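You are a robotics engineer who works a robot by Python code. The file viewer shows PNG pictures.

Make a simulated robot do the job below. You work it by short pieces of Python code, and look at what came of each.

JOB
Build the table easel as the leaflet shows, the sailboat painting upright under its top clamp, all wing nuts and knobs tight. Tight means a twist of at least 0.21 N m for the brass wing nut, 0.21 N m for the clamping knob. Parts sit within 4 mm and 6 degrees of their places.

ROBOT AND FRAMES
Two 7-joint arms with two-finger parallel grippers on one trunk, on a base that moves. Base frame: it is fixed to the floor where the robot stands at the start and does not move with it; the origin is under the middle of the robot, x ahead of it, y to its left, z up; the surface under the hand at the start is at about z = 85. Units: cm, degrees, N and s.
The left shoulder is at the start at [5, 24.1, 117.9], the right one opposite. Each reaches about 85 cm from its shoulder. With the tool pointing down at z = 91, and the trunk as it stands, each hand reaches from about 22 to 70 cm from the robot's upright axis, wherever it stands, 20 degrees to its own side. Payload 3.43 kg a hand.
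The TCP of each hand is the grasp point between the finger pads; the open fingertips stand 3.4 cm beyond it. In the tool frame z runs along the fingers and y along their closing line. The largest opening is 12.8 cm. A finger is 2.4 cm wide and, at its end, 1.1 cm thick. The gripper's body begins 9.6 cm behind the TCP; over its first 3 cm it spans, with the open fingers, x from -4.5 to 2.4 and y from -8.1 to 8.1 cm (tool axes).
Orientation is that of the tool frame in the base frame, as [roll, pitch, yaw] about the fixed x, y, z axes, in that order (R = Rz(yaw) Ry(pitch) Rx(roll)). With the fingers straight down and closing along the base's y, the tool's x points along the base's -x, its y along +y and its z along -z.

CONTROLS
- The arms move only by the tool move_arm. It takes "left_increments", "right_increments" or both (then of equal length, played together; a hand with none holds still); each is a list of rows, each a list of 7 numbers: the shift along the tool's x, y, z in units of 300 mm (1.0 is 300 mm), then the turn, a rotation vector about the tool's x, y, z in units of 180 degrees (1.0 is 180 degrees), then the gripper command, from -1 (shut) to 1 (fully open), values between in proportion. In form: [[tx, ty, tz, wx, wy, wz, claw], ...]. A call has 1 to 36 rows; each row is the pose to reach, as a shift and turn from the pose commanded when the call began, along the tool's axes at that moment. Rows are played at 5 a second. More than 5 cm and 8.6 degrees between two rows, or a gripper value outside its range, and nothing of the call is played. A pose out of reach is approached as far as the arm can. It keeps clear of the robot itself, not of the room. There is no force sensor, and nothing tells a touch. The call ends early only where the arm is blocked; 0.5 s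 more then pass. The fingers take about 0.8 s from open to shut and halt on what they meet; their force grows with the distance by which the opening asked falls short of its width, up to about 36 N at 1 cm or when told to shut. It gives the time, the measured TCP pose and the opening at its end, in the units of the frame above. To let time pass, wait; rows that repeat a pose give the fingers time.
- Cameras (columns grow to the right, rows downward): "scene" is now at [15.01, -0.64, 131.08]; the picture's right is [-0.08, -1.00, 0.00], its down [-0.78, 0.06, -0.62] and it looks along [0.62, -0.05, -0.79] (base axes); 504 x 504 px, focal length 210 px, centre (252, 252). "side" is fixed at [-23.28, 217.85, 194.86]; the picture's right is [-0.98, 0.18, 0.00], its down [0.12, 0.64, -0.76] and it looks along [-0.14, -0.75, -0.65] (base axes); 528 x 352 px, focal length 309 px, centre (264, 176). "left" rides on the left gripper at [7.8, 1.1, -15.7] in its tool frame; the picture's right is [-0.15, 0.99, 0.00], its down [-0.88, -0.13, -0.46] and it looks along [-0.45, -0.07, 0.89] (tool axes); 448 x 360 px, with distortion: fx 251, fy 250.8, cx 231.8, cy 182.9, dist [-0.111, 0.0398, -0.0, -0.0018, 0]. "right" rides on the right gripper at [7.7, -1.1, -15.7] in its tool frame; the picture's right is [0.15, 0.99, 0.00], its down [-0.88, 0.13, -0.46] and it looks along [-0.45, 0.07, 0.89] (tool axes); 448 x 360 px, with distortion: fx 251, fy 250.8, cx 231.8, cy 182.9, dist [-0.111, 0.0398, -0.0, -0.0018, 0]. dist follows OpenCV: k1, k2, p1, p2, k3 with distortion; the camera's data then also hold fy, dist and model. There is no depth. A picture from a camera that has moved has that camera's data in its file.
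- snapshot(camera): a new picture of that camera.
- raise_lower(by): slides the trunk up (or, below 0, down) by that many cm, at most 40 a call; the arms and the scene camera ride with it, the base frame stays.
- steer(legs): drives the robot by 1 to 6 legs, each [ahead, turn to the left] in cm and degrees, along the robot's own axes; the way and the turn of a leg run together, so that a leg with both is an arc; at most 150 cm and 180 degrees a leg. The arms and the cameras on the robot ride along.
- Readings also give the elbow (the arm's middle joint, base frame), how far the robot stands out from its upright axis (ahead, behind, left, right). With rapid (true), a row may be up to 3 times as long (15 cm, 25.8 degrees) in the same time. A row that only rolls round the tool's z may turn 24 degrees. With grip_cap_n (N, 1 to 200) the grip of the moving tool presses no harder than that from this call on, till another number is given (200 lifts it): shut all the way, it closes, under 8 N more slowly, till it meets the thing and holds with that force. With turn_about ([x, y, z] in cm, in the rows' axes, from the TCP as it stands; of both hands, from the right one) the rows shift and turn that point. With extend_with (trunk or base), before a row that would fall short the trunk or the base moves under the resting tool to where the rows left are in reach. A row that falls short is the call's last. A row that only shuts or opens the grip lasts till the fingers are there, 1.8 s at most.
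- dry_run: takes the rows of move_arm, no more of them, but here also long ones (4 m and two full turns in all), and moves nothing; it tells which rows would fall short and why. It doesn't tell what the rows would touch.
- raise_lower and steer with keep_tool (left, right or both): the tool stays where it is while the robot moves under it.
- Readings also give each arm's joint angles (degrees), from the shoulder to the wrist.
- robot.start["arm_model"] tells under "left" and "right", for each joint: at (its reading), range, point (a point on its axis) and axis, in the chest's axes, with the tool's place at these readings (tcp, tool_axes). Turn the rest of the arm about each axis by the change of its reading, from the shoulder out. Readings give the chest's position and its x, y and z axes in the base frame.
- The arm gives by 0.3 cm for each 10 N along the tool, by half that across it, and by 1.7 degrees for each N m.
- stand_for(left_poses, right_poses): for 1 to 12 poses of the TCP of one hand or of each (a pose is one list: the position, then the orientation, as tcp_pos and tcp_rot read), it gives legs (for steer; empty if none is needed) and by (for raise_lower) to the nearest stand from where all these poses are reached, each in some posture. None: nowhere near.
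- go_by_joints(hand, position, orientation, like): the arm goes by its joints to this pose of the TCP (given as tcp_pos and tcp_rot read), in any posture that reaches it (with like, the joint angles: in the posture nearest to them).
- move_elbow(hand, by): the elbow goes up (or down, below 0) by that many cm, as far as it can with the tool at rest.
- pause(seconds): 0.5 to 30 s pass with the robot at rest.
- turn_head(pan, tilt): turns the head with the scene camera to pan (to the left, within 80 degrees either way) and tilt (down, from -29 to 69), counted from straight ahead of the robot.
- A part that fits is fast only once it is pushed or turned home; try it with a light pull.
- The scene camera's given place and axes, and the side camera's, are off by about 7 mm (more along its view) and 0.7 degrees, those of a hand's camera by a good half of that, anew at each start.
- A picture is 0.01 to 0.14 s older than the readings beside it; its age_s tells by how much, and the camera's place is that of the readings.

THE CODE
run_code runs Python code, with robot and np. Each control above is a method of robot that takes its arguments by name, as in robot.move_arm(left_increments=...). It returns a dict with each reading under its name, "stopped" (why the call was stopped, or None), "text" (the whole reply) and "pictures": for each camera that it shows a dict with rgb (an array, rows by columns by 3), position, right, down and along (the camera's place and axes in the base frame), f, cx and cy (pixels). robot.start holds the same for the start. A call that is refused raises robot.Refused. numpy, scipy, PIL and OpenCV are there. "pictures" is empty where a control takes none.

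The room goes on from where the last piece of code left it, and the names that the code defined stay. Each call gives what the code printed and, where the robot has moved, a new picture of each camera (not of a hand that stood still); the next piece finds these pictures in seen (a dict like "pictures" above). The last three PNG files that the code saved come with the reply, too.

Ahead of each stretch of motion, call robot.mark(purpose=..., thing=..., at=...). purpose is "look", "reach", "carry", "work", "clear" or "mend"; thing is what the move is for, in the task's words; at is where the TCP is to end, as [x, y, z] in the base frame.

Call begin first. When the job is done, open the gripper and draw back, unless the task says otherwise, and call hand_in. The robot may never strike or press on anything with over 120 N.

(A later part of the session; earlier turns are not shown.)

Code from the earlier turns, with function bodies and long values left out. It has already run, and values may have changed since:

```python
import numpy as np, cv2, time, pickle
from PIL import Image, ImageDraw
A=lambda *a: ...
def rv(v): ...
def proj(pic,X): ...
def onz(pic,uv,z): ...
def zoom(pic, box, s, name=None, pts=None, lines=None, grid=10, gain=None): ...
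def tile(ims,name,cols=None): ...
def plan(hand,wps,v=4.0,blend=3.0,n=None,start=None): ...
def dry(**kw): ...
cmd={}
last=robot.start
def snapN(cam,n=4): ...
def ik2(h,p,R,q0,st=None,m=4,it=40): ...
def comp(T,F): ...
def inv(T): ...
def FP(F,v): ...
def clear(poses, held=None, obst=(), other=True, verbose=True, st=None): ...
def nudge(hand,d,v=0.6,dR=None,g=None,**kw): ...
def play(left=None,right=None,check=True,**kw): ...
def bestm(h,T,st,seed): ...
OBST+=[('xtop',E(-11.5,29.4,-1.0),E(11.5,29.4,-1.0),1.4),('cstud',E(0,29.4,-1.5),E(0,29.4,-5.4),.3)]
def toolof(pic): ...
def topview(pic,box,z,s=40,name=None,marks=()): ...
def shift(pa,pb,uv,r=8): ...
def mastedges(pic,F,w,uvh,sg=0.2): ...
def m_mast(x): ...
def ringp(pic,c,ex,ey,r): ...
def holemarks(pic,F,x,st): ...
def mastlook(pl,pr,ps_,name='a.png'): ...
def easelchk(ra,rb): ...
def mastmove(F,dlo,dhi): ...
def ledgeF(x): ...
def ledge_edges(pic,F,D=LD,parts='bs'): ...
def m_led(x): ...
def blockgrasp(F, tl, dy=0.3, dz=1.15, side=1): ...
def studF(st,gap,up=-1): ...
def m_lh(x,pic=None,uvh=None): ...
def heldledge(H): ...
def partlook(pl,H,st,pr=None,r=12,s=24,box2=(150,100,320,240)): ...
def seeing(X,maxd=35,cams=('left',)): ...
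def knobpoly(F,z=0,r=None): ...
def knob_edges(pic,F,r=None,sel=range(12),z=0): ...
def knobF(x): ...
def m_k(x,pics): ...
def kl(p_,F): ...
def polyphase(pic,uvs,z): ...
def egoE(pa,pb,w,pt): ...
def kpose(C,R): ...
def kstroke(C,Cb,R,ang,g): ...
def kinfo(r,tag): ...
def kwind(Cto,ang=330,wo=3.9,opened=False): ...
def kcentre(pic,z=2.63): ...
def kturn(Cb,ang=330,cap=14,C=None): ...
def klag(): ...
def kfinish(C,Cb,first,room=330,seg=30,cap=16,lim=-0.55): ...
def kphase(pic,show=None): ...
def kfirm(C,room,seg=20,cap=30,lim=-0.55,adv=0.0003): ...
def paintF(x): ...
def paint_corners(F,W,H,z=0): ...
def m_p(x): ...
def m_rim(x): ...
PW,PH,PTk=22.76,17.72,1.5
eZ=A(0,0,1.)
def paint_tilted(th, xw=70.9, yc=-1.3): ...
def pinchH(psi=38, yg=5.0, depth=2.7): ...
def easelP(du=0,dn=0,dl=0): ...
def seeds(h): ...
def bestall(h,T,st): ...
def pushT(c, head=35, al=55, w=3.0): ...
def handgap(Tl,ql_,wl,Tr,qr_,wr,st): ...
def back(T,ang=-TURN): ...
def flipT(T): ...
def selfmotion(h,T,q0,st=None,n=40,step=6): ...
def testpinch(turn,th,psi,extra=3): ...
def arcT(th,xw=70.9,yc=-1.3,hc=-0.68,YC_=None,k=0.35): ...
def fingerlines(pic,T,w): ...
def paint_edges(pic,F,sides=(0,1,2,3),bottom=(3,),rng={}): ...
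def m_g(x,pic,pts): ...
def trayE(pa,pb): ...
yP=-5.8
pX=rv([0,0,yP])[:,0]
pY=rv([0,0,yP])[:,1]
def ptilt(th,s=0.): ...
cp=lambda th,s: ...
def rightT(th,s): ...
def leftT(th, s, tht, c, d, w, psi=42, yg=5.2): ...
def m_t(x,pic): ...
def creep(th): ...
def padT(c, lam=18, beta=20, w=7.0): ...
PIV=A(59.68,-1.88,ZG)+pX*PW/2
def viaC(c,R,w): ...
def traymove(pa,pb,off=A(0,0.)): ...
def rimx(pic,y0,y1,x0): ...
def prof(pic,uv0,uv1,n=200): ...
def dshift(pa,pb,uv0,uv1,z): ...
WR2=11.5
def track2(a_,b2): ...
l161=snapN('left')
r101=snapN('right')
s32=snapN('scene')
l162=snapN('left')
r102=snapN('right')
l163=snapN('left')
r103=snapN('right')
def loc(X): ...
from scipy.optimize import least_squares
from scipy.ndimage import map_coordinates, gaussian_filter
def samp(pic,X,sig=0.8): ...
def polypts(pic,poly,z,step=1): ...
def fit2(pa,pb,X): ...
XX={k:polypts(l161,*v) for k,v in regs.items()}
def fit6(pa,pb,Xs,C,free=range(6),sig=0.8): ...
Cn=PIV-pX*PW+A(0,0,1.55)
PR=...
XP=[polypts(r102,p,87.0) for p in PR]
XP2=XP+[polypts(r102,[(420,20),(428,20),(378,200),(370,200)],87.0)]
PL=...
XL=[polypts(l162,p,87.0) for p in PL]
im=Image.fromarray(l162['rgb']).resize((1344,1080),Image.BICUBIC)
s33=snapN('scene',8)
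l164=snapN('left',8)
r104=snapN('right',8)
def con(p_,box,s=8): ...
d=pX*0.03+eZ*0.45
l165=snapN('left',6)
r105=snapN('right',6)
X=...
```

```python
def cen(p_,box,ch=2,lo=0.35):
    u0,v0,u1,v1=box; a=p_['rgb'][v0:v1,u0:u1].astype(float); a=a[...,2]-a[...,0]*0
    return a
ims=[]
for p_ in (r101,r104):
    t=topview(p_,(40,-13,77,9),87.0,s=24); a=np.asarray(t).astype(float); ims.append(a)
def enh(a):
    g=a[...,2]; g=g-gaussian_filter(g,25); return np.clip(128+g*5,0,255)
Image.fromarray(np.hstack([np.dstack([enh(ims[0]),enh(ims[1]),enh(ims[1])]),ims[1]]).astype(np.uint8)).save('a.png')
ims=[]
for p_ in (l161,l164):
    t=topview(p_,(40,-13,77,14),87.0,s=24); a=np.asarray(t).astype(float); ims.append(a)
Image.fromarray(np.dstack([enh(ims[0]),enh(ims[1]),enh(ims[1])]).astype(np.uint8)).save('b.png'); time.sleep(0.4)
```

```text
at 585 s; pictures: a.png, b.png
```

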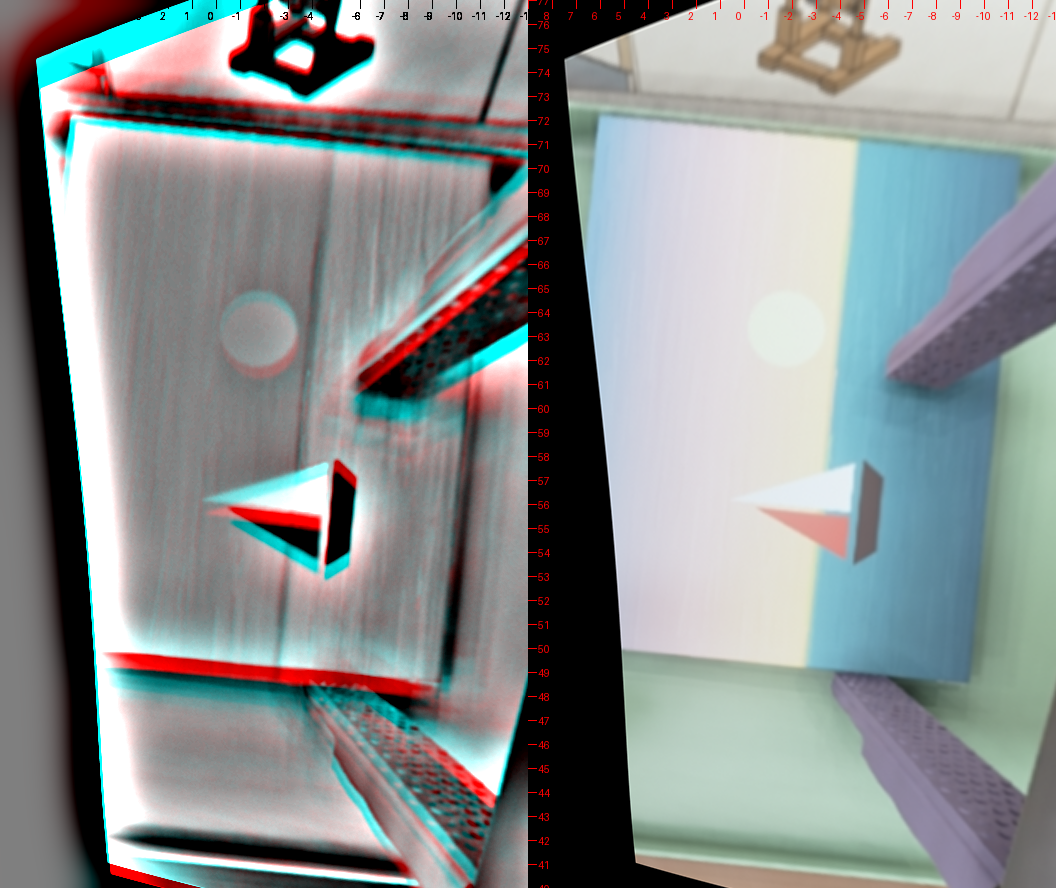

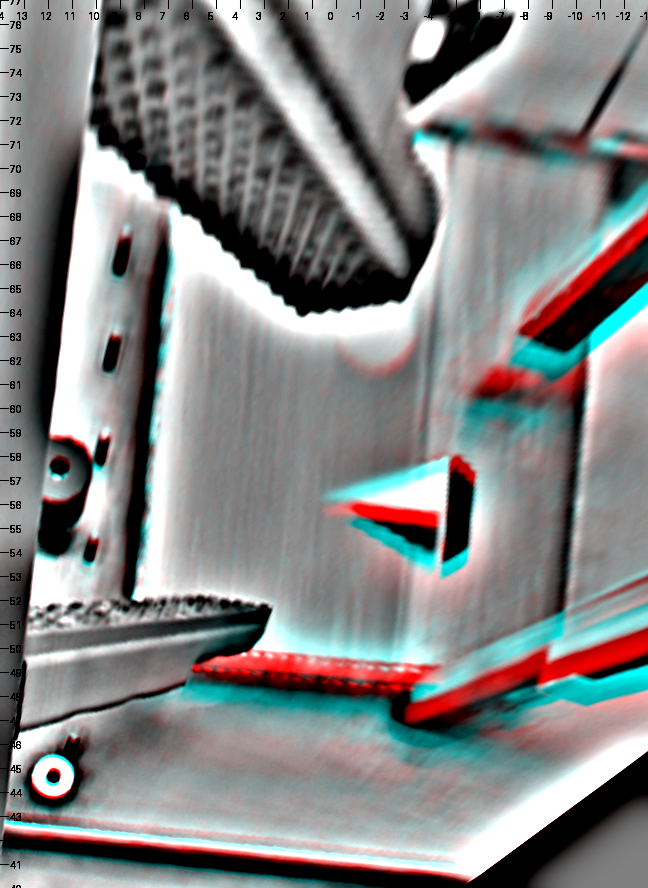

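```python
SR=-29.7
def restP(o=6.,dy=0.,yaw=0.,up=0.):
    th=np.degrees(np.arcsin(1.62/(PW-o))); R=rv([0,0,yP+yaw])@rv([0,th,0]); rim=PIV+pX*SR+pY*dy; rim[2]=87.07+up
    return rim+R@A(PW/2-o,0,PTk),R
print(restP()[0],paint_corners(restP(),PW,PH,-PTk).round(1))
bx,by_,bh=last['robot x, y, heading']
seeds=[last['left_joint angles'],[60,60,-60,110,100,-30,0],[30,30,-30,120,0,0,0],[100,80,-100,120,60,40,90],[60,40,-40,120,-90,30,-90],[20,60,-20,120,120,0,60]]
for z in (117.9,108,100):
  for dx in (0,-12):
    st=(bx+dx,by_,bh,z)
    for psi in (25,42):
        T=comp(restP(6),inv(pinchH(psi,5.2,2.3))); res=[]
        for sd in seeds:
            q,e,el=ik2('left',*T,sd,st,m=2,it=80)
            if e<0.05:
                b_=bestm('left',T,st,q)
                res.append((b_[0],b_[1].tolist(),b_[2].tolist()) if b_ else (0,q.round(0).tolist(),el.round(0).tolist()))
        res.sort(key=lambda r:-r[0]); print(z,dx,psi,T[0].round(1),res[:2])
```

```text
[46.93 -0.58 88.04] [[ 34.6  -8.2  87.6]
 [ 57.2 -10.5  85.4]
 [ 58.9   7.1  85.4]
 [ 36.4   9.4  87.6]]
117.9 0 25 [35.4  6.2 88.4] [(16, [56.0, 80.0, -131.0, 127.0, 91.0, 64.0, 50.0], [14.0, 38.0, 113.0]), (16, [7.0, 82.0, -78.0, 127.0, 87.0, 56.0, 50.0], [10.0, 39.0, 112.0])]
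117.9 0 42 [35.9  6.  88.4] [(23, [-32.0, 82.0, -29.0, 118.0, 54.0, 41.0, 85.0], [8.0, 39.0, 112.0]), (23, [-42.0, 77.0, -16.0, 118.0, 48.0, 37.0, 90.0], [5.0, 39.0, 111.0])]
117.9 -12 25 [35.4  6.2 88.4] [(23, [66.0, 73.0, -124.0, 115.0, 101.0, 51.0, 59.0], [6.0, 37.0, 113.0]), (23, [-0.0, 71.0, -47.0, 115.0, 91.0, 31.0, 56.0], [-2.0, 37.0, 106.0])]
117.9 -12 42 [35.9  6.  88.4] [(23, [22.0, 75.0, -66.0, 102.0, 49.0, 33.0, 104.0], [1.0, 38.0, 109.0]), (23, [6.0, 71.0, -46.0, 103.0, 37.0, 29.0, 112.0], [-1.0, 37.0, 107.0])]
108 0 25 [35.4  6.2 88.4] []
108 0 42 [35.9  6.  88.4] [(10, [40.0, 101.0, -93.0, 134.0, 63.0, 39.0, 87.0], [6.0, 40.0, 111.0]), (10, [76.0, 104.0, -125.0, 134.0, 53.0, 32.0, 94.0], [3.0, 40.0, 108.0])]
108 -12 25 [35.4  6.2 88.4] [(14, [91.0, 86.0, -133.0, 130.0, 112.0, 37.0, 50.0], [1.0, 39.0, 107.0]), (14, [19.0, 87.0, -59.0, 130.0, 113.0, 33.0, 47.0], [-1.0, 39.0, 105.0])]
108 -12 42 [35.9  6.  88.4] [(23, [82.0, 87.0, -119.0, 117.0, 60.0, 28.0, 103.0], [0.0, 39.0, 107.0]), (23, [-7.0, 84.0, -26.0, 117.0, -133.0, -23.0, -67.0], [-2.0, 39.0, 104.0])]
100 0 25 [35.4  6.2 88.4] []
100 0 42 [35.9  6.  88.4] []
100 -12 25 [35.4  6.2 88.4] [(6, [35.0, 96.0, -61.0, 138.0, 132.0, 27.0, 39.0], [-3.0, 40.0, 102.0]), (6, [-7.0, 103.0, -24.0, 138.0, 125.0, 35.0, 51.0], [-0.0, 39.0, 106.0])]
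100 -12 42 [35.9  6.  88.4] [(20, [19.0, 96.0, -44.0, 124.0, -123.0, -21.0, -65.0], [-2.0, 40.0, 102.0]), (0, [-33.0, 75.0, 20.0, 124.0, 160.0, -13.0, 4.0], [-5.0, 39.0, 93.0])]
at 585 s; pictures: none, as the robot has not moved
```

```python
WS_R,WS_L=6.0,5.0
def sqR(F,gap=0.,up=0.,lam=6,h=0.32,dx=0.):
    # right fingertips' narrow sides on the sea edge
    R=rv([lam,0,0])@np.column_stack([A(0,1,0),A(1,0,0),A(0,0,-1)]); p=A(dx,-PH/2-gap,-PTk+h+up)-R@A(1.15,0,3.4); return comp(F,(p,R))
def sqL(F,gap=0.,up=0.,beta=25,h=0.62,dx=0.5):
    # left outer pad's tip edge on the sky edge
    b=np.radians(beta); z=A(0,-np.sin(b),-np.cos(b)); x=A(-1,0,0); R=np.column_stack([x,np.cross(z,x),z]); p=A(dx,PH/2+gap,-PTk+h+up)-R@A(0,WS_L/2,3.4); return comp(F,(p,R))
F0=(PIV+pX*(-PW/2+0.3)+pY*0.1+eZ*PTk,rv([0,0,yP])); print(F0[0])
st=None
for nm,F_ in (('start',F0),('lift',(F0[0]+eZ*3,F0[1])),('rest',restP(6))):
    Tr=sqR(F_); Tl=sqL(F_); qr,er,elr=ik2('right',*Tr,last['right_joint angles']); ql,el,ell=ik2('left',*Tl,last['left_joint angles'])
    print(nm,Tr[0].round(1),qr.round(0),er,Tl[0].round(1),ql.round(0),el,handgap(Tl,ql,WS_L,Tr,qr,WS_R,None))
p,R=cmd['right']
psR=plan('right',[(p-pX*0.8+eZ*0.6,R,WR2),(p-pX*0.6+eZ*2.2,R,WR2),sqR(F0,0.7,3.0)+(WS_R,),sqR(F0,0.7,1.6)+(WS_R,)],v=2.0,blend=1.0)
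psL=plan('left',[sqL(F0,0.5,4.0)+(WS_L,),sqL(F0,0.5,2.0)+(WS_L,)],v=2.4,blend=1.5)
print(len(psR),len(psL))
n=max(len(psR),len(psL))
psR=plan('right',[(p-pX*0.8+eZ*0.6,R,WR2),(p-pX*0.6+eZ*2.2,R,WR2),sqR(F0,0.7,3.0)+(WS_R,),sqR(F0,0.7,1.6)+(WS_R,)],v=2.0,blend=1.0,n=n)
psL=plan('left',[sqL(F0,0.5,4.0)+(WS_L,),sqL(F0,0.5,2.0)+(WS_L,)],v=2.4,blend=1.5,n=n)
for (p1,R1,g1),(p2,R2,g2) in zip(psR,psL):
    print([ (p1+R1@A(0,s*g1/2,3.4)).round(1) for s in(-1,1)],round(g1,1),(p2+R2@A(0,g2/2,3.4)).round(1))
clear({'left':psL,'right':psR},None,OBST)
print(dry(left=psL,right=psR))
```

```text
[59.99 -1.81 86.95]
start [ 58.9 -12.1  89. ] [ 84. -19. -90.  21. -89.  76. -52.] 2.45 [61.3  6.1 90.2] [  92.   36. -111.   46.  131.  -74.    3.] 0.01 [(np.float64(8.8), 'body', 'cam'), (np.float64(9.6), 'body', 'cam'), (np.float64(9.8), 'body', 'cam')]
lift [ 58.9 -12.1  92. ] [ 87. -19. -90.  21. -87.  79. -51.] 2.33 [61.3  6.1 93.2] [  94.   37. -109.   47.  129.  -77.    5.] 0.01 [(np.float64(8.8), 'body', 'cam'), (np.float64(9.6), 'body', 'cam'), (np.float64(9.8), 'body', 'cam')]
rest [ 46.1 -10.9  90.1] [  77.   -7.  -78.   58. -100.   92.  -27.] 0.0 [48.5  7.3 91.2] [  98.   58. -112.   86.  122.  -70.   21.] 0.0 [(np.float64(8.8), 'body', 'cam'), (np.float64(9.6), 'body', 'cam'), (np.float64(9.8), 'body', 'cam')]
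8 20
[array([48.7, -5.2, 86.7]), array([59.8, -6.7, 89. ])] 11.5 [48.7  6.5 91. ]
[array([48.3, -5.1, 87. ]), array([59.4, -6.7, 89.4])] 11.5 [49.3  6.5 90.9]
[array([48.2, -5.1, 87.6]), array([59.3, -6.6, 90. ])] 11.5 [49.9  6.6 90.8]
[array([48.3, -5.2, 88.3]), array([59.4, -6.7, 90.6])] 11.5 [50.6  6.6 90.7]
[array([48.6, -5.4, 88.6]), array([59.6, -6.9, 90.9])] 11.3 [51.3  6.7 90.6]
[array([49.1, -5.9, 88.7]), array([59.7, -7.3, 90.7])] 10.9 [52.   6.7 90.5]
[array([49.7, -6.5, 88.8]), array([59.9, -7.8, 90.5])] 10.4 [52.7  6.8 90.4]
[array([50.3, -7.1, 88.8]), array([60.1, -8.3, 90.3])] 10.0 [53.4  6.8 90.4]
[array([50.9, -7.6, 88.8]), array([60.3, -8.8, 90.1])] 9.6 [54.1  6.9 90.3]
[array([51.5, -8.2, 88.8]), array([60.5, -9.3, 89.9])] 9.1 [54.8  7.  90.2]
[array([52.1, -8.7, 88.8]), array([60.7, -9.7, 89.7])] 8.7 [55.6  7.  90.2]
[array([52.8, -9.3, 88.8]), array([ 60.9, -10.2,  89.5])] 8.3 [56.3  7.1 90.1]
[array([53.4, -9.9, 88.8]), array([ 61.1, -10.7,  89.3])] 7.8 [57.1  7.2 90.1]
[array([ 54. , -10.4,  88.8]), array([ 61.3, -11.2,  89.1])] 7.4 [57.9  7.2 90.1]
[array([ 54.6, -11. ,  88.7]), array([ 61.5, -11.7,  89. ])] 7.0 [58.7  7.3 90.1]
[array([ 55.2, -11.5,  88.7]), array([ 61.7, -12.2,  88.8])] 6.5 [59.5  7.3 90.1]
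[array([ 55.7, -12. ,  88.5]), array([ 61.8, -12.6,  88.6])] 6.1 [60.3  7.4 90.1]
[array([ 55.9, -12.2,  88.1]), array([ 61.9, -12.8,  88.1])] 6.0 [61.1  7.4 90.1]
[array([ 55.9, -12.2,  87.5]), array([ 61.9, -12.8,  87.5])] 6.0 [61.4  7.5 89. ]
[array([ 55.9, -12.2,  87.2]), array([ 61.9, -12.8,  87.2])] 6.0 [61.4  7.5 88.1]
rows 20 ik {'left': 0.01, 'right': 1.99} closest [((1.0, 0), ('right', 'finger', 'table')), ((2.2, 19), ('left', 'finger', 'table')), ((7.7, 0), ('left', 'body', 'table')), ((9.6, 18), ('Lbody', 'Rcam')), ((10.4, 1), ('Lfinger', 'Rfinger')), ((10.7, 19), ('right', 'finger', 'leaf'))]
   left q end [  94.   37. -111.   46.  131.  -76.    3.] min [  92.   37. -114.   46.  131.  -77.    3.] max [  97.   87. -110.  110.  144.  -25.   47.]
   right q end [ 86. -21. -90.  16. -88.  79. -54.] min [  81.  -21.  -90.   16. -110.   78.  -54.] max [ 87. -14. -78.  50. -87.  82. -26.]
right hand would fall short: row 10, 11, 12, 13, 14, 15, 16, 17, 18, 19, 20 (row 10: the arm would meet the robot's body; short by 0.7 cm and 1.0 degrees; no clear posture reaches the last pose from here; it does with the base 10.0 cm ahead and 0.0 to the left; it does with the tool turned by [19.0, -23.0, -2.0] degrees about the base axes; with extend_with the robot looks for a place from which the rows are in reach)
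at 585 s; pictures: scene, side
```

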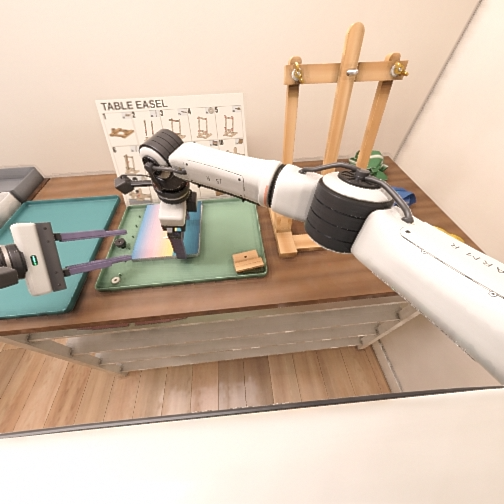

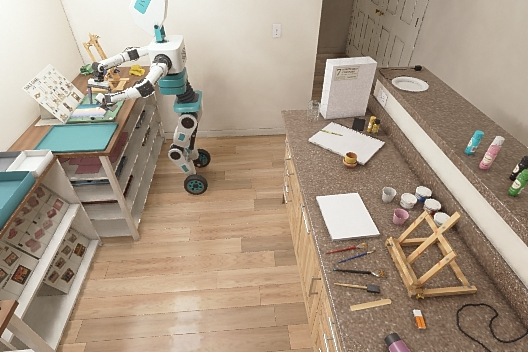

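```python
WS_R=0.0
def sqR(F,gap=0.,up=0.,lam=5,beta=18,h=0.55,dx=0.3):
    # the shut right fingertips' narrow side on the sea edge
    R=rv([lam,0,0])@rv([0,-beta,0])@np.column_stack([A(0,1,0),A(1,0,0),A(0,0,-1)]); p=A(dx,-PH/2-gap,-PTk+h+up)-R@A(1.15,0,3.4); return comp(F,(p,R))
print(sqR(F0)[1][:,2])
for nm,F_ in (('start',F0),('lift',(F0[0]+eZ*3,F0[1])),('rest',restP(6))):
    Tr=sqR(F_); Tl=sqL(F_); qr,er,elr=ik2('right',*Tr,last['right_joint angles']); ql,el,ell=ik2('left',*Tl,last['left_joint angles'])
    print(nm,Tr[0].round(1),qr.round(0),er,Tl[0].round(1),ql.round(0),el,handgap(Tl,ql,WS_L,Tr,qr,WS_R,None))
print([FP(sqR(F0),(sx*1.15,sy*1.1,3.4)).round(2) for sx in(-1,1) for sy in(-1,1)],[FP(sqL(F0),(sx*1.15,2.5+sy*1.1,3.4)).round(2) for sx in(-1,1) for sy in(0,1)])
p,R=cmd['right']
wR=[(p-pX*0.8+eZ*0.6,R,WR2),(p-pX*0.6+eZ*2.2,R,WR2),sqR(F0,0.7,3.2)+(0.5,),sqR(F0,0.7,1.7)+(WS_R,)]
wL=[sqL(F0,0.5,4.0)+(WS_L,),sqL(F0,0.5,2.0)+(WS_L,)]
psR=plan('right',wR,blend=1.0,n=16); psL=plan('left',wL,blend=1.5,n=16)
for (p1,R1,g1),(p2,R2,g2) in zip(psR,psL):
    print([ (p1+R1@A(0,s*g1/2,3.4)).round(1) for s in(-1,1)],round(g1,1),(p2+R2@A(0,g2/2,3.4)).round(1))
clear({'left':psL,'right':psR},None,OBST)
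print(dry(left=psL,right=psR))
```

```text
[ 0.32  0.05 -0.95]
start [ 58.2 -12.   89.1] [  80.  -12.  -85.   45. -114.   74.  -32.] 0.01 [61.3  6.1 90.2] [  92.   36. -111.   46.  131.  -74.    3.] 0.01 [(np.float64(9.5), 'body', 'cam'), (np.float64(10.5), 'body', 'cam'), (np.float64(11.9), 'finger', 'cam')]
lift [ 58.2 -12.   92.1] [  83.  -11.  -83.   46. -113.   77.  -32.] 0.01 [61.3  6.1 93.2] [  94.   37. -109.   47.  129.  -77.    5.] 0.01 [(np.float64(9.5), 'body', 'cam'), (np.float64(10.5), 'body', 'cam'), (np.float64(11.9), 'finger', 'cam')]
rest [ 45.4 -10.8  90.3] [  79.   -1.  -85.   81. -113.   86.   -9.] 0.01 [48.5  7.3 91.2] [  98.   58. -112.   86.  122.  -70.   21.] 0.0 [(np.float64(9.5), 'body', 'cam'), (np.float64(10.5), 'body', 'cam'), (np.float64(11.9), 'finger', 'cam')]
[array([ 58.12, -12.8 ,  85.46]), array([ 60.2 , -13.07,  86.14]), array([ 58.35, -10.52,  85.66]), array([ 60.43, -10.79,  86.34])] [array([62.53,  6.84, 86.07]), array([62.63,  7.83, 85.61]), array([60.24,  7.07, 86.07]), array([60.34,  8.06, 85.61])]
[array([48.6, -5.2, 86.7]), array([59.8, -6.7, 89.1])] 11.5 [48.8  6.5 91. ]
[array([48.2, -5.1, 87.2]), array([59.4, -6.6, 89.5])] 11.5 [49.5  6.5 90.9]
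[array([48.2, -5.1, 88. ]), array([59.4, -6.6, 90.3])] 11.5 [50.3  6.6 90.7]
[array([48.5, -5.4, 88.5]), array([59.5, -6.9, 90.9])] 11.4 [51.2  6.6 90.6]
[array([49.6, -6. , 88.7]), array([59.4, -7.3, 90.9])] 10.2 [52.1  6.7 90.5]
[array([50.7, -6.8, 88.7]), array([59.4, -8. , 90.7])] 9.1 [53.   6.8 90.4]
[array([51.8, -7.5, 88.7]), array([59.4, -8.6, 90.6])] 7.9 [53.9  6.9 90.3]
[array([52.9, -8.3, 88.7]), array([59.4, -9.2, 90.4])] 6.8 [54.8  7.  90.2]
[array([54. , -9.1, 88.7]), array([59.4, -9.8, 90.2])] 5.6 [55.8  7.  90.2]
[array([55.2, -9.8, 88.8]), array([ 59.4, -10.4,  90. ])] 4.5 [56.8  7.1 90.1]
[array([ 56.3, -10.6,  88.8]), array([ 59.4, -11. ,  89.8])] 3.3 [57.8  7.2 90.1]
[array([ 57.4, -11.4,  88.9]), array([ 59.4, -11.6,  89.5])] 2.1 [58.8  7.3 90.1]
[array([ 58.5, -12.1,  88.9]), array([ 59.4, -12.2,  89.2])] 1.0 [59.8  7.4 90.1]
[array([ 59. , -12.5,  88.5]), array([ 59.3, -12.5,  88.6])] 0.3 [60.9  7.4 90.1]
[array([ 59.2, -12.5,  87.9]), array([ 59.3, -12.5,  88. ])] 0.1 [61.4  7.5 89.3]
[array([ 59.2, -12.5,  87.6]), array([ 59.2, -12.5,  87.6])] 0.0 [61.4  7.5 88.1]
rows 16 ik {'left': 0.02, 'right': 0.01} closest [((1.0, 0), ('right', 'finger', 'table')), ((2.2, 15), ('left', 'finger', 'table')), ((7.7, 0), ('left', 'body', 'table')), ((10.3, 14), ('Lbody', 'Rcam')), ((10.4, 0), ('Lfinger', 'Rfinger')), ((11.1, 0), ('Lfinger', 'Rcam'))]
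   left q end [  94.   37. -111.   46.  131.  -76.    3.] min [  93.   37. -114.   46.  131.  -77.    3.] max [  97.   86. -110.  109.  144.  -26.   47.]
   right q end [  81.  -10.  -84.   48. -114.   76.  -32.] min [  81.  -15.  -84.   48. -114.   76.  -32.] max [  83.  -10.  -81.   50. -110.   80.  -26.]
every row is in reach
at 585 s; pictures: scene, side
```

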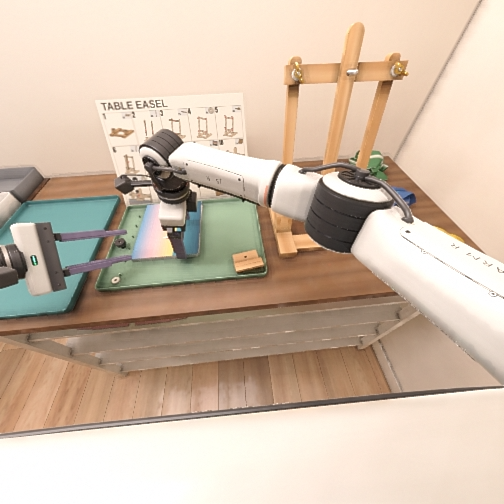

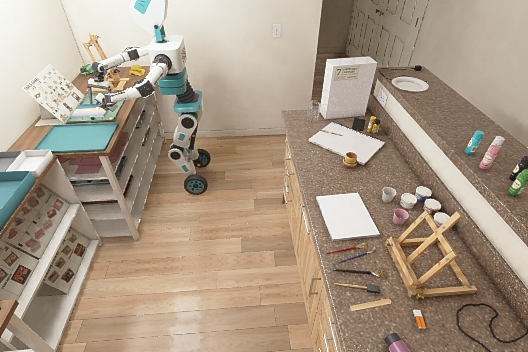

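```python
robot.mark(purpose='reach',thing='the sailboat painting',at=[float(v) for v in psR[-1][0]])
r=play(left=psL,right=psR,check=False)
l166=snapN('left',6); r106=snapN('right',6); s34=snapN('scene',6)
def drawP(pic,F,name=None,s=2,extra=()):
    im=Image.fromarray(pic['rgb']).resize((pic['rgb'].shape[1]*s,pic['rgb'].shape[0]*s),Image.BICUBIC); d=ImageDraw.Draw(im)
    for z in (0,-PTk):
        C=paint_corners(F,PW,PH,z)
        for i in range(4):
            uv=proj(pic,np.linspace(C[i],C[(i+1)%4],30))*s
            for u in uv: d.ellipse([u[0]-1,u[1]-1,u[0]+1,u[1]+1],fill='red' if z==0 else 'blue')
    for X in extra:
        u=proj(pic,A(X)[None])[0]*s; d.ellipse([u[0]-2,u[1]-2,u[0]+2,u[1]+2],fill='yellow')
    if name: im.save(name)
    return im
drawP(l166,F0,'a.png'); drawP(r106,F0,'b.png'); time.sleep(0.4)
```

```text
t 588.6 stopped None base [-2.72, -14.38, -7.2] chest z 118.31
  left [61.27  6.65 92.22] [-154.8, 0.1, 174.3] w 5.01 q [92.2, 36.9, -108.0, 46.1, 128.6, -76.5, 3.5] err(tool) [ 0.08  0.01 -0.02] [ 0.2  -0.13 -0.05]
  right [ 58.29 -12.62  90.96] [162.0, -5.4, 84.3] w 0.02 q [81.4, -10.1, -84.4, 46.8, -113.1, 74.9, -32.2] err(tool) [ 0.07  0.19 -0.08] [0.01 0.41 0.03]
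shots [('left', 326)]
shots [('right', 327)]
shots [('scene', 328)]
at 589 s; pictures: scene, right, left, side, a.png, b.png
```

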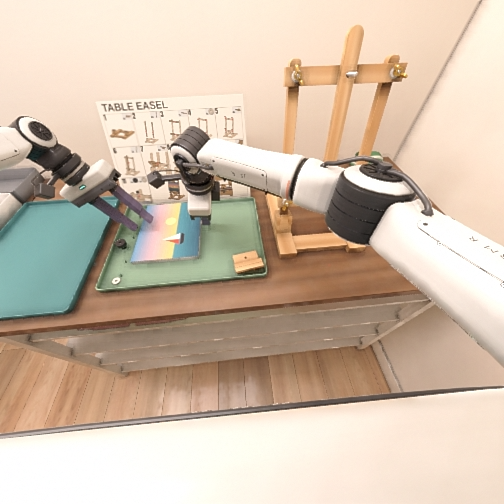

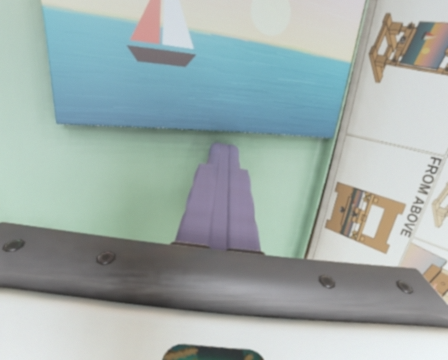

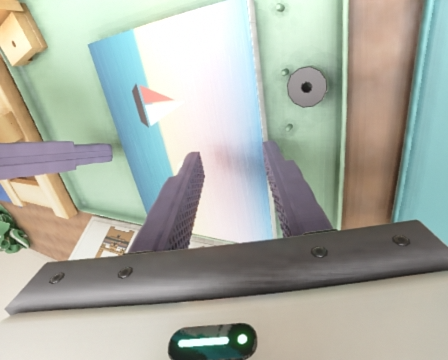

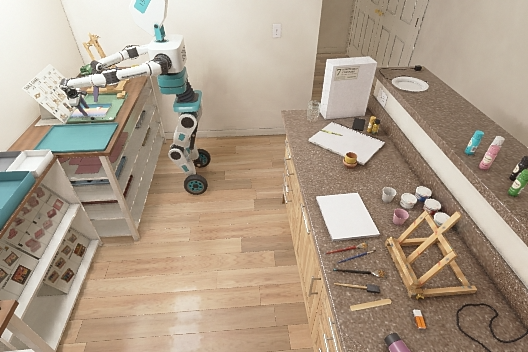

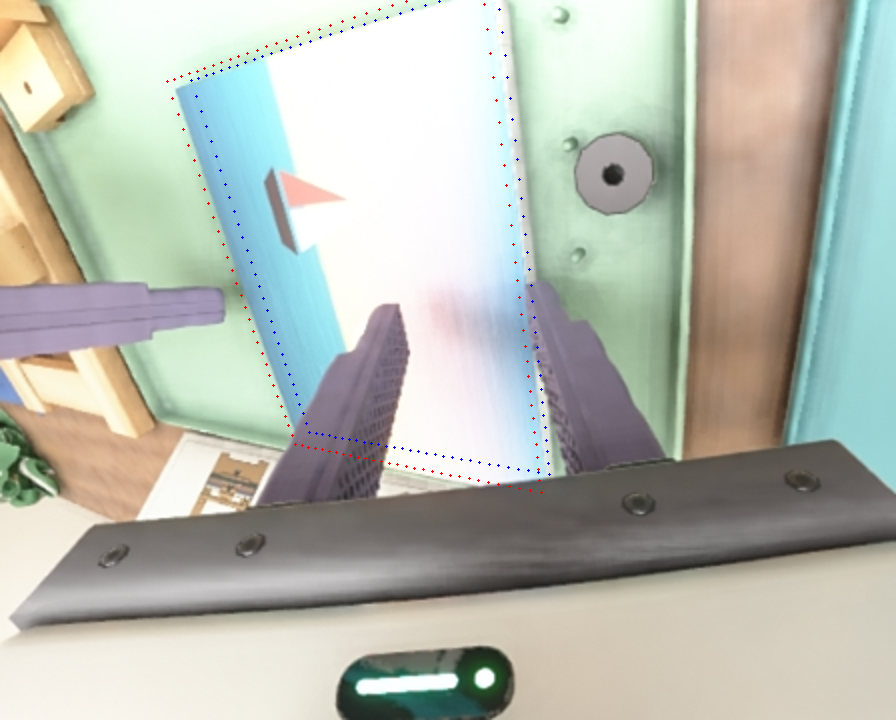

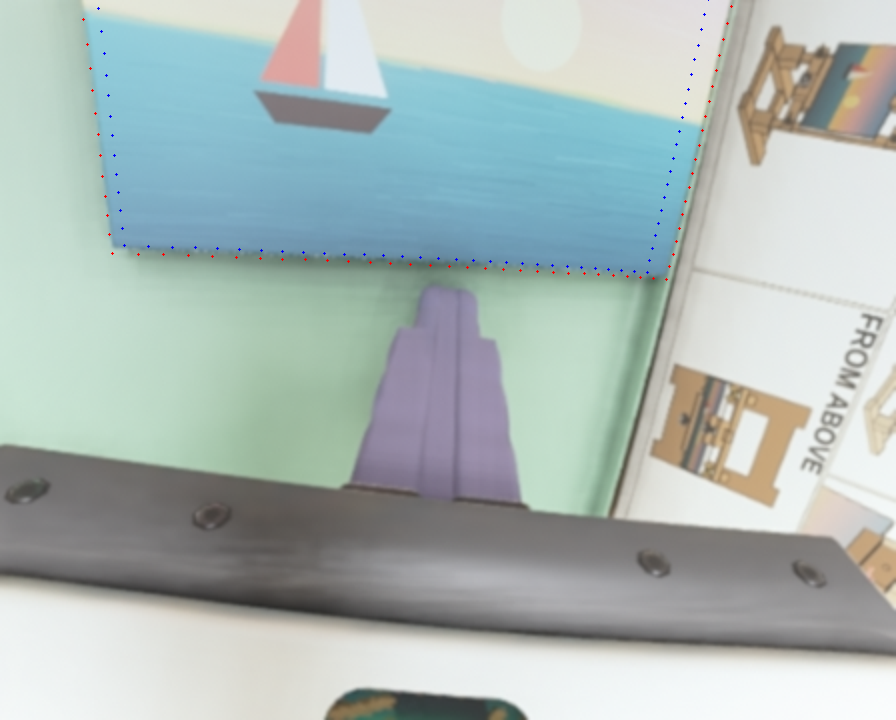

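```python
def planeview(pic,F,box,z=0,s=60,marks=()):
    x0,y0,x1,y1=box; Hh=int((x1-x0)*s); Ww=int((y1-y0)*s)
    xx=x1-(np.arange(Hh)+.5)/s; yy=y1-(np.arange(Ww)+.5)/s
    X=FP(F,np.stack(np.broadcast_arrays(xx[:,None],yy[None,:],z),-1).reshape(-1,3).astype(float))
    uv=proj(pic,X).reshape(Hh,Ww,2)-0.5
    im=Image.fromarray(cv2.remap(pic['rgb'],uv[...,0].astype(np.float32),uv[...,1].astype(np.float32),cv2.INTER_CUBIC)); d=ImageDraw.Draw(im)
    for x in range(int(np.ceil(x0)),int(x1)+1): d.line([(0,(x1-x)*s),(8,(x1-x)*s)],fill='red'); d.text((10,(x1-x)*s-5),str(x),fill='red')
    for y in range(int(np.ceil(y0)),int(y1)+1): d.line([((y1-y)*s,0),((y1-y)*s,8)],fill='red'); d.text(((y1-y)*s-8,10),str(y),fill='red')
    for M_ in marks: d.line([((y1-p[1])*s,(x1-p[0])*s) for p in M_],fill='blue')
    return im
ed=lambda y:[(-12,y),(-9,y)]
tile([planeview(l166,F0,(-12,7,6,14),0.05,45,[ed(PH/2),[(3,PH/2),(6,PH/2)]]),planeview(l166,F0,(-12,7,6,14),-1.5,45,[ed(PH/2)]),planeview(r106,F0,(-12,-12,6,-6),0.05,45,[ed(-PH/2),[(3,-PH/2),(6,-PH/2)]])],'a.png',cols=3)
iF=inv(F0)
for h,pic in (('left',l166),('right',r106)):
    T=toolof(pic); print(h,FP(iF,T[0]).round(2),FP(iF,cmd[h][0]).round(2), FP(iF,A(pic['position'])).round(1))
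time.sleep(0.4)
```

```text
left [0.59 8.69 5.21] [0.5  8.53 5.26] [-7.  16.6 19.1]
right [ -0.79 -10.98   3.9 ] [ -0.75 -10.99   3.87] [-5.9 -5.1 18.9]
at 589 s; pictures: a.png
```

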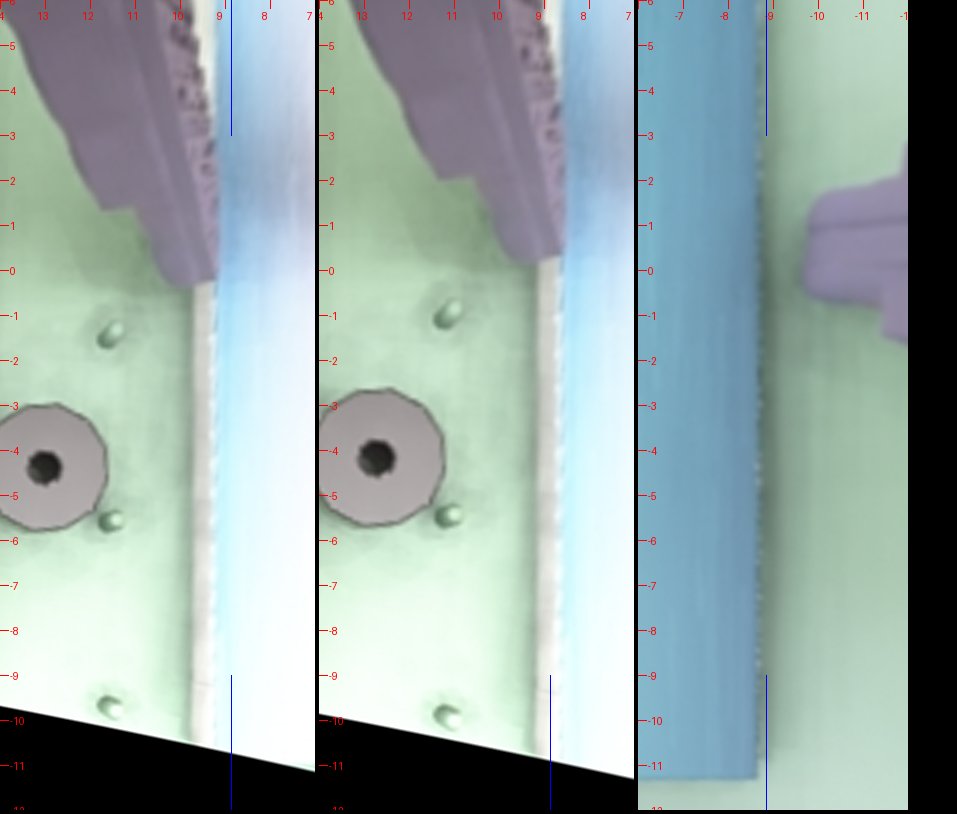

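```python
F1=(F0[0]+pY*0.165+pX*0.1,F0[1])
kwR=dict(dx=0.55,h=0.5); kwL=dict(dx=0.75,h=0.62)
wR=[sqR(F1,0.6,0.9,**kwR)+(WS_R,),sqR(F1,0.45,0.0,**kwR)+(WS_R,),sqR(F1,-0.3,0.0,**kwR)+(WS_R,)]
wL=[sqL(F1,0.38,1.1,**kwL)+(WS_L,),sqL(F1,0.35,0.0,**kwL)+(WS_L,),sqL(F1,-0.3,0.0,**kwL)+(WS_L,)]
psR=plan('right',wR[:2],blend=0.3,n=4)+plan('right',wR[2:],n=3,start=wR[1]); psL=plan('left',wL[:2],blend=0.3,n=4)+plan('left',wL[2:],n=3,start=wL[1])
print([FP(iF,p[0]).round(2).tolist() for p in psR]); print([FP(iF,p[0]).round(2).tolist() for p in psL]); print([p[2] for p in psL],[p[2] for p in psR])
t=dry(left=psL,right=psR); print(t)
assert 'every row' in t
robot.mark(purpose='reach',thing='the sailboat painting',at=[float(v) for v in psR[-1][0]])
r=play(left=psL,right=psR,check=False)
l167=snapN('left',6); r107=snapN('right',6)
drawP(l167,F1,'a.png'); drawP(r107,F1,'b.png'); time.sleep(0.4)
```

```text
[[-0.64, -10.9, 3.59], [-0.43, -10.74, 3.03], [-0.4, -10.62, 2.43], [-0.4, -10.57, 2.12], [-0.4, -10.38, 2.12], [-0.4, -10.01, 2.12], [-0.4, -9.82, 2.12]]
[[0.62, 8.55, 4.94], [0.83, 8.57, 4.29], [0.85, 8.56, 3.6], [0.85, 8.55, 3.26], [0.85, 8.38, 3.26], [0.85, 8.06, 3.26], [0.85, 7.9, 3.26]]
[np.float64(5.0), np.float64(5.0), np.float64(5.0), np.float64(5.0), np.float64(5.0), np.float64(5.0), np.float64(5.0)] [np.float64(0.0), np.float64(0.0), np.float64(0.0), np.float64(0.0), np.float64(0.0), np.float64(0.0), np.float64(0.0)]
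every row is in reach
t 590.5 stopped None base [-2.72, -14.37, -7.2] chest z 118.31
  left [61.52  6.29 90.05] [-155.3, -0.1, 174.2] w 5.01 q [89.5, 35.0, -107.2, 43.4, 128.0, -75.5, 2.6] err(tool) [0.15 0.35 0.01] [-0.3   0.09 -0.04]
  right [ 58.76 -11.48  89.17] [162.2, -4.9, 83.8] w 0.02 q [80.1, -14.4, -85.3, 39.7, -113.5, 72.8, -34.1] err(tool) [ 0.09  0.18 -0.04] [ 0.17 -0.22  0.35]
shots [('left', 329)]
shots [('right', 330)]
at 590 s; pictures: scene, right, left, side, a.png, b.png
```

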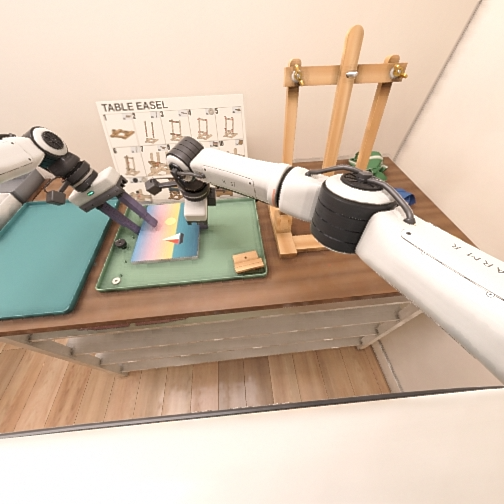

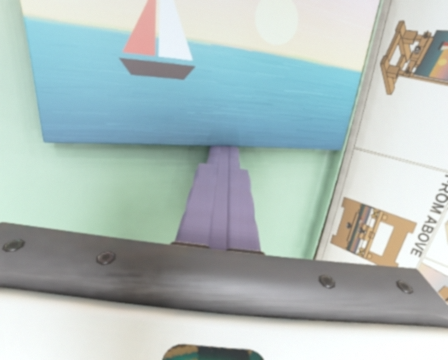

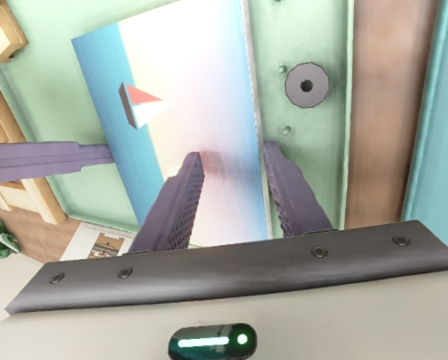

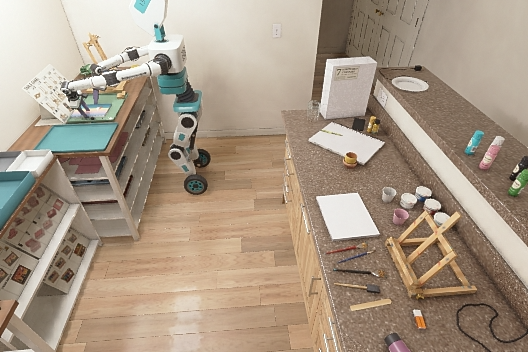

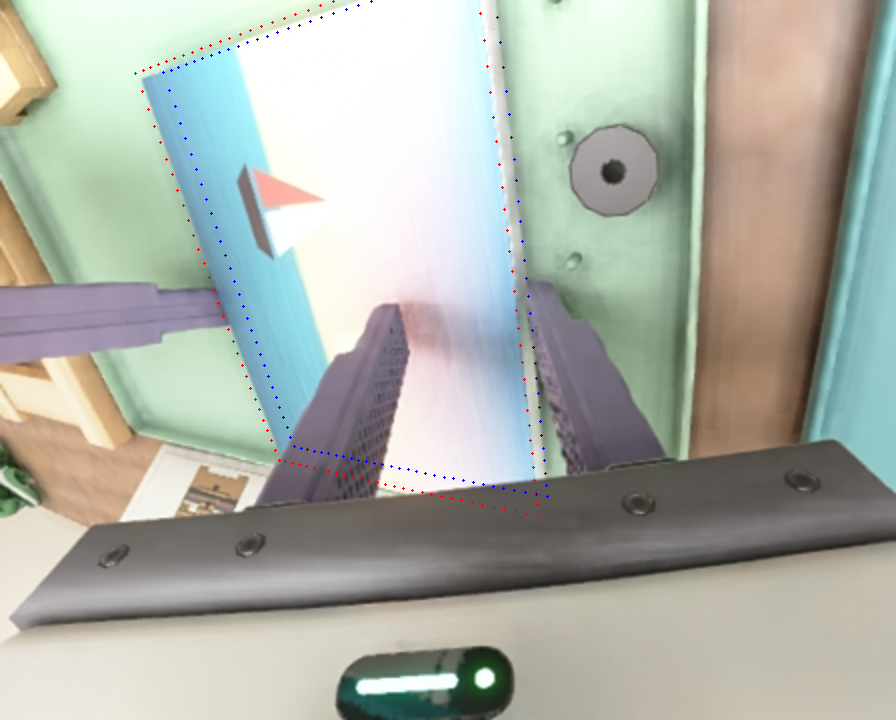

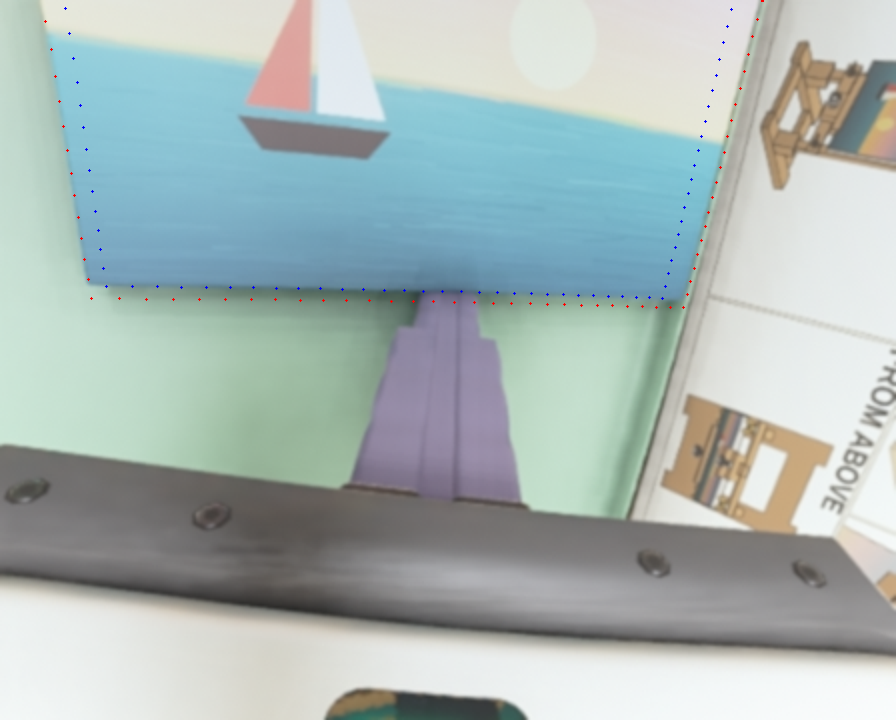

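```python
tile([zoom(l166,(245,110,305,185),7),zoom(l167,(245,110,305,185),7)],'a.png')
tile([planeview(p_,F1,(-12,-11,6,14),0.05,22,[ed(PH/2),ed(-PH/2),[(3,PH/2),(6,PH/2)]]) for p_ in (l166,l167)],'b.png',cols=2)
iF=inv(F1)
for h,pic in (('left',l167),('right',r107)):
    T=toolof(pic); print(h,FP(iF,T[0]).round(2),FP(iF,cmd[h][0]).round(2),FP(iF,A(last[h+'_tcp_pos'])).round(2))
for nm,pa,pb,regs in (('L',l166,l167,{'boat':([(128,80),(175,80),(175,130),(128,130)],87),'knob':([(284,62),(332,62),(332,110),(284,110)],87.66),'sky':([(245,20),(262,20),(268,120),(252,120)],86.8),'sea':([(82,50),(98,45),(120,130),(108,135)],87)}),('R',r106,r107,{'boat':([(125,5),(200,5),(200,70),(125,70)],87),'leaf':([(365,15),(440,15),(440,85),(365,85)],88)})):
    print(nm,{k:fit2(pa,pb,polypts(pa,*v)).tolist() for k,v in regs.items()})
time.sleep(0.4)
```

```text
left [0.84 8.1  3.26] [0.75 7.73 3.26] [0.6  8.05 3.1 ]
right [-0.56 -9.97  2.15] [-0.5  -9.99  2.12] [-0.35 -9.91  2.22]
L {'boat': [0.01, 0.01], 'knob': [-0.02, -0.08], 'sky': [-0.35, -0.15], 'sea': [-0.32, 0.04]}
R {'boat': [0.05, 0.31], 'leaf': [0.06, 0.03]}
at 590 s; pictures: a.png, b.png
```

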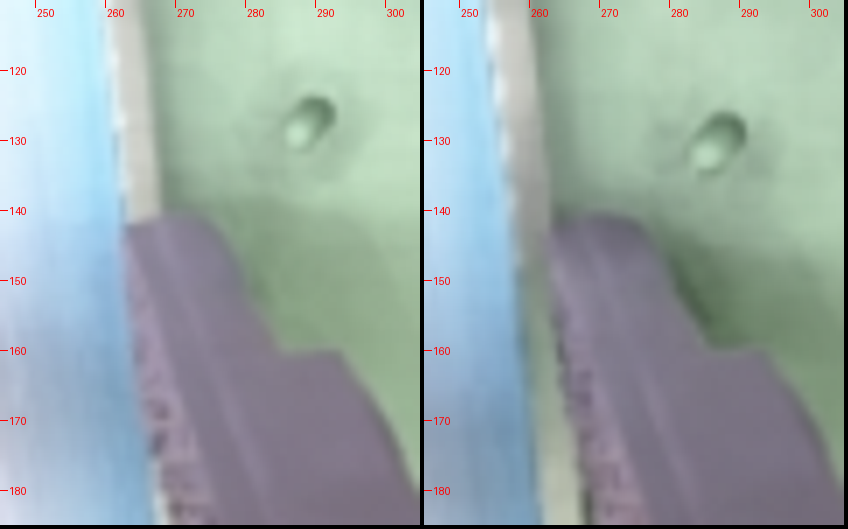

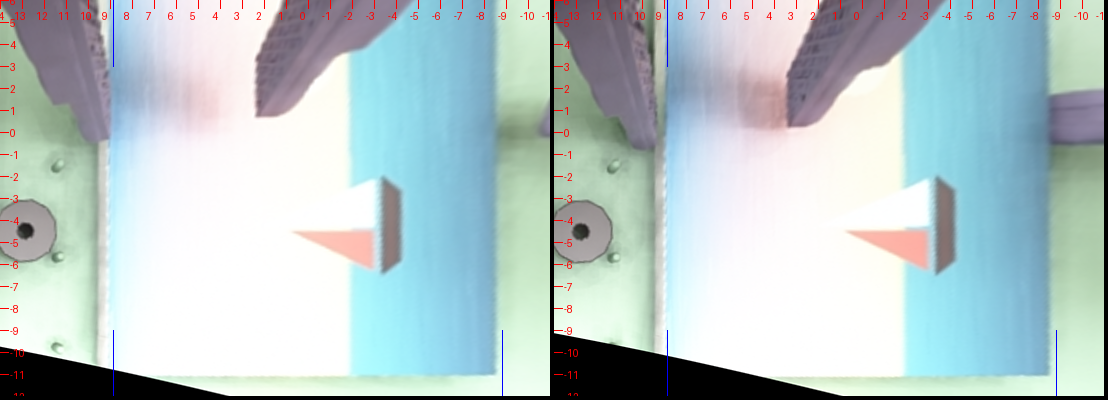

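```python
def both(F,gR,gL,n,upR=0.,upL=0.,via=()):
    wR=[sqR(f,gR,upR,**kwR)+(WS_R,) for f in list(via)+[F]]; wL=[sqL(f,gL,upL,**kwL)+(WS_L,) for f in list(via)+[F]]
    return plan('left',wL,n=n,blend=1.0),plan('right',wR,n=n,blend=1.0)
def lag(F):
    iF=inv(F)
    for h in('left','right'): print(' ',h,'lag',(FP(iF,A(last[h+'_tcp_pos']))-FP(iF,cmd[h][0])).round(2),last[h+'_gripper_width'])
psL,psR=both(F1,-0.55,-0.55,2)
robot.mark(purpose='work',thing='the sailboat painting',at=[float(v) for v in psR[-1][0]])
r=play(left=psL,right=psR,check=False); lag(F1)
l168=snapN('left',6); r108=snapN('right',6)
for h,pic in (('left',l168),('right',r108)):
    T=toolof(pic); print(h,(FP(iF,T[0])-FP(iF,cmd[h][0])).round(2))
for nm,pa,pb,regs in (('L',l167,l168,{'boat':([(115,78),(168,78),(168,132),(115,132)],87),'knob':([(284,62),(332,62),(332,110),(284,110)],87.66),'sky':([(240,20),(257,20),(265,120),(248,120)],86.8),'sea':([(68,45),(84,40),(112,130),(100,135)],87)}),('R',r107,r108,{'boat':([(115,10),(200,10),(200,85),(115,85)],87),'leaf':([(378,15),(445,15),(445,95),(378,95)],88)})):
    print(nm,{k:fit2(pa,pb,polypts(pa,*v)).tolist() for k,v in regs.items()})
tile([zoom(l167,(245,110,305,185),7),zoom(l168,(245,110,305,185),7)],'a.png')
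tile([zoom(r107,(195,125,255,175),7),zoom(r108,(195,125,255,175),7)],'b.png'); time.sleep(0.4)
```

```text
t 591.3 stopped None base [-2.72, -14.38, -7.2] chest z 118.31
  left [61.76  6.01 90.11] [-155.3, -0.1, 174.2] w 5.01 q [89.5, 34.8, -107.2, 43.4, 127.9, -75.4, 2.8] err(tool) [-0.12  0.33 -0.04] [-0.3   0.09 -0.04]
  right [ 58.74 -11.36  89.1 ] [162.0, -4.9, 83.7] w 0.02 q [80.2, -15.0, -85.3, 39.0, -113.5, 72.7, -34.2] err(tool) [-0.05  0.13  0.01] [-0.04 -0.25  0.44]
  left lag [ 0.12  0.31 -0.1 ] 5.01
  right lag [ 0.12 -0.05  0.03] 0.02
shots [('left', 331)]
shots [('right', 332)]
left [0.09 0.54 0.04]
right [ 0.02 -0.1  -0.14]
L {'boat': [-0.05, 0.27], 'knob': [-0.03, 0.14], 'sky': [-0.06, -0.07], 'sea': [-0.2, 0.43]}
R {'boat': [0.14, -0.01], 'leaf': [-0.04, -0.19]}
at 591 s; pictures: scene, side, a.png, b.png
```

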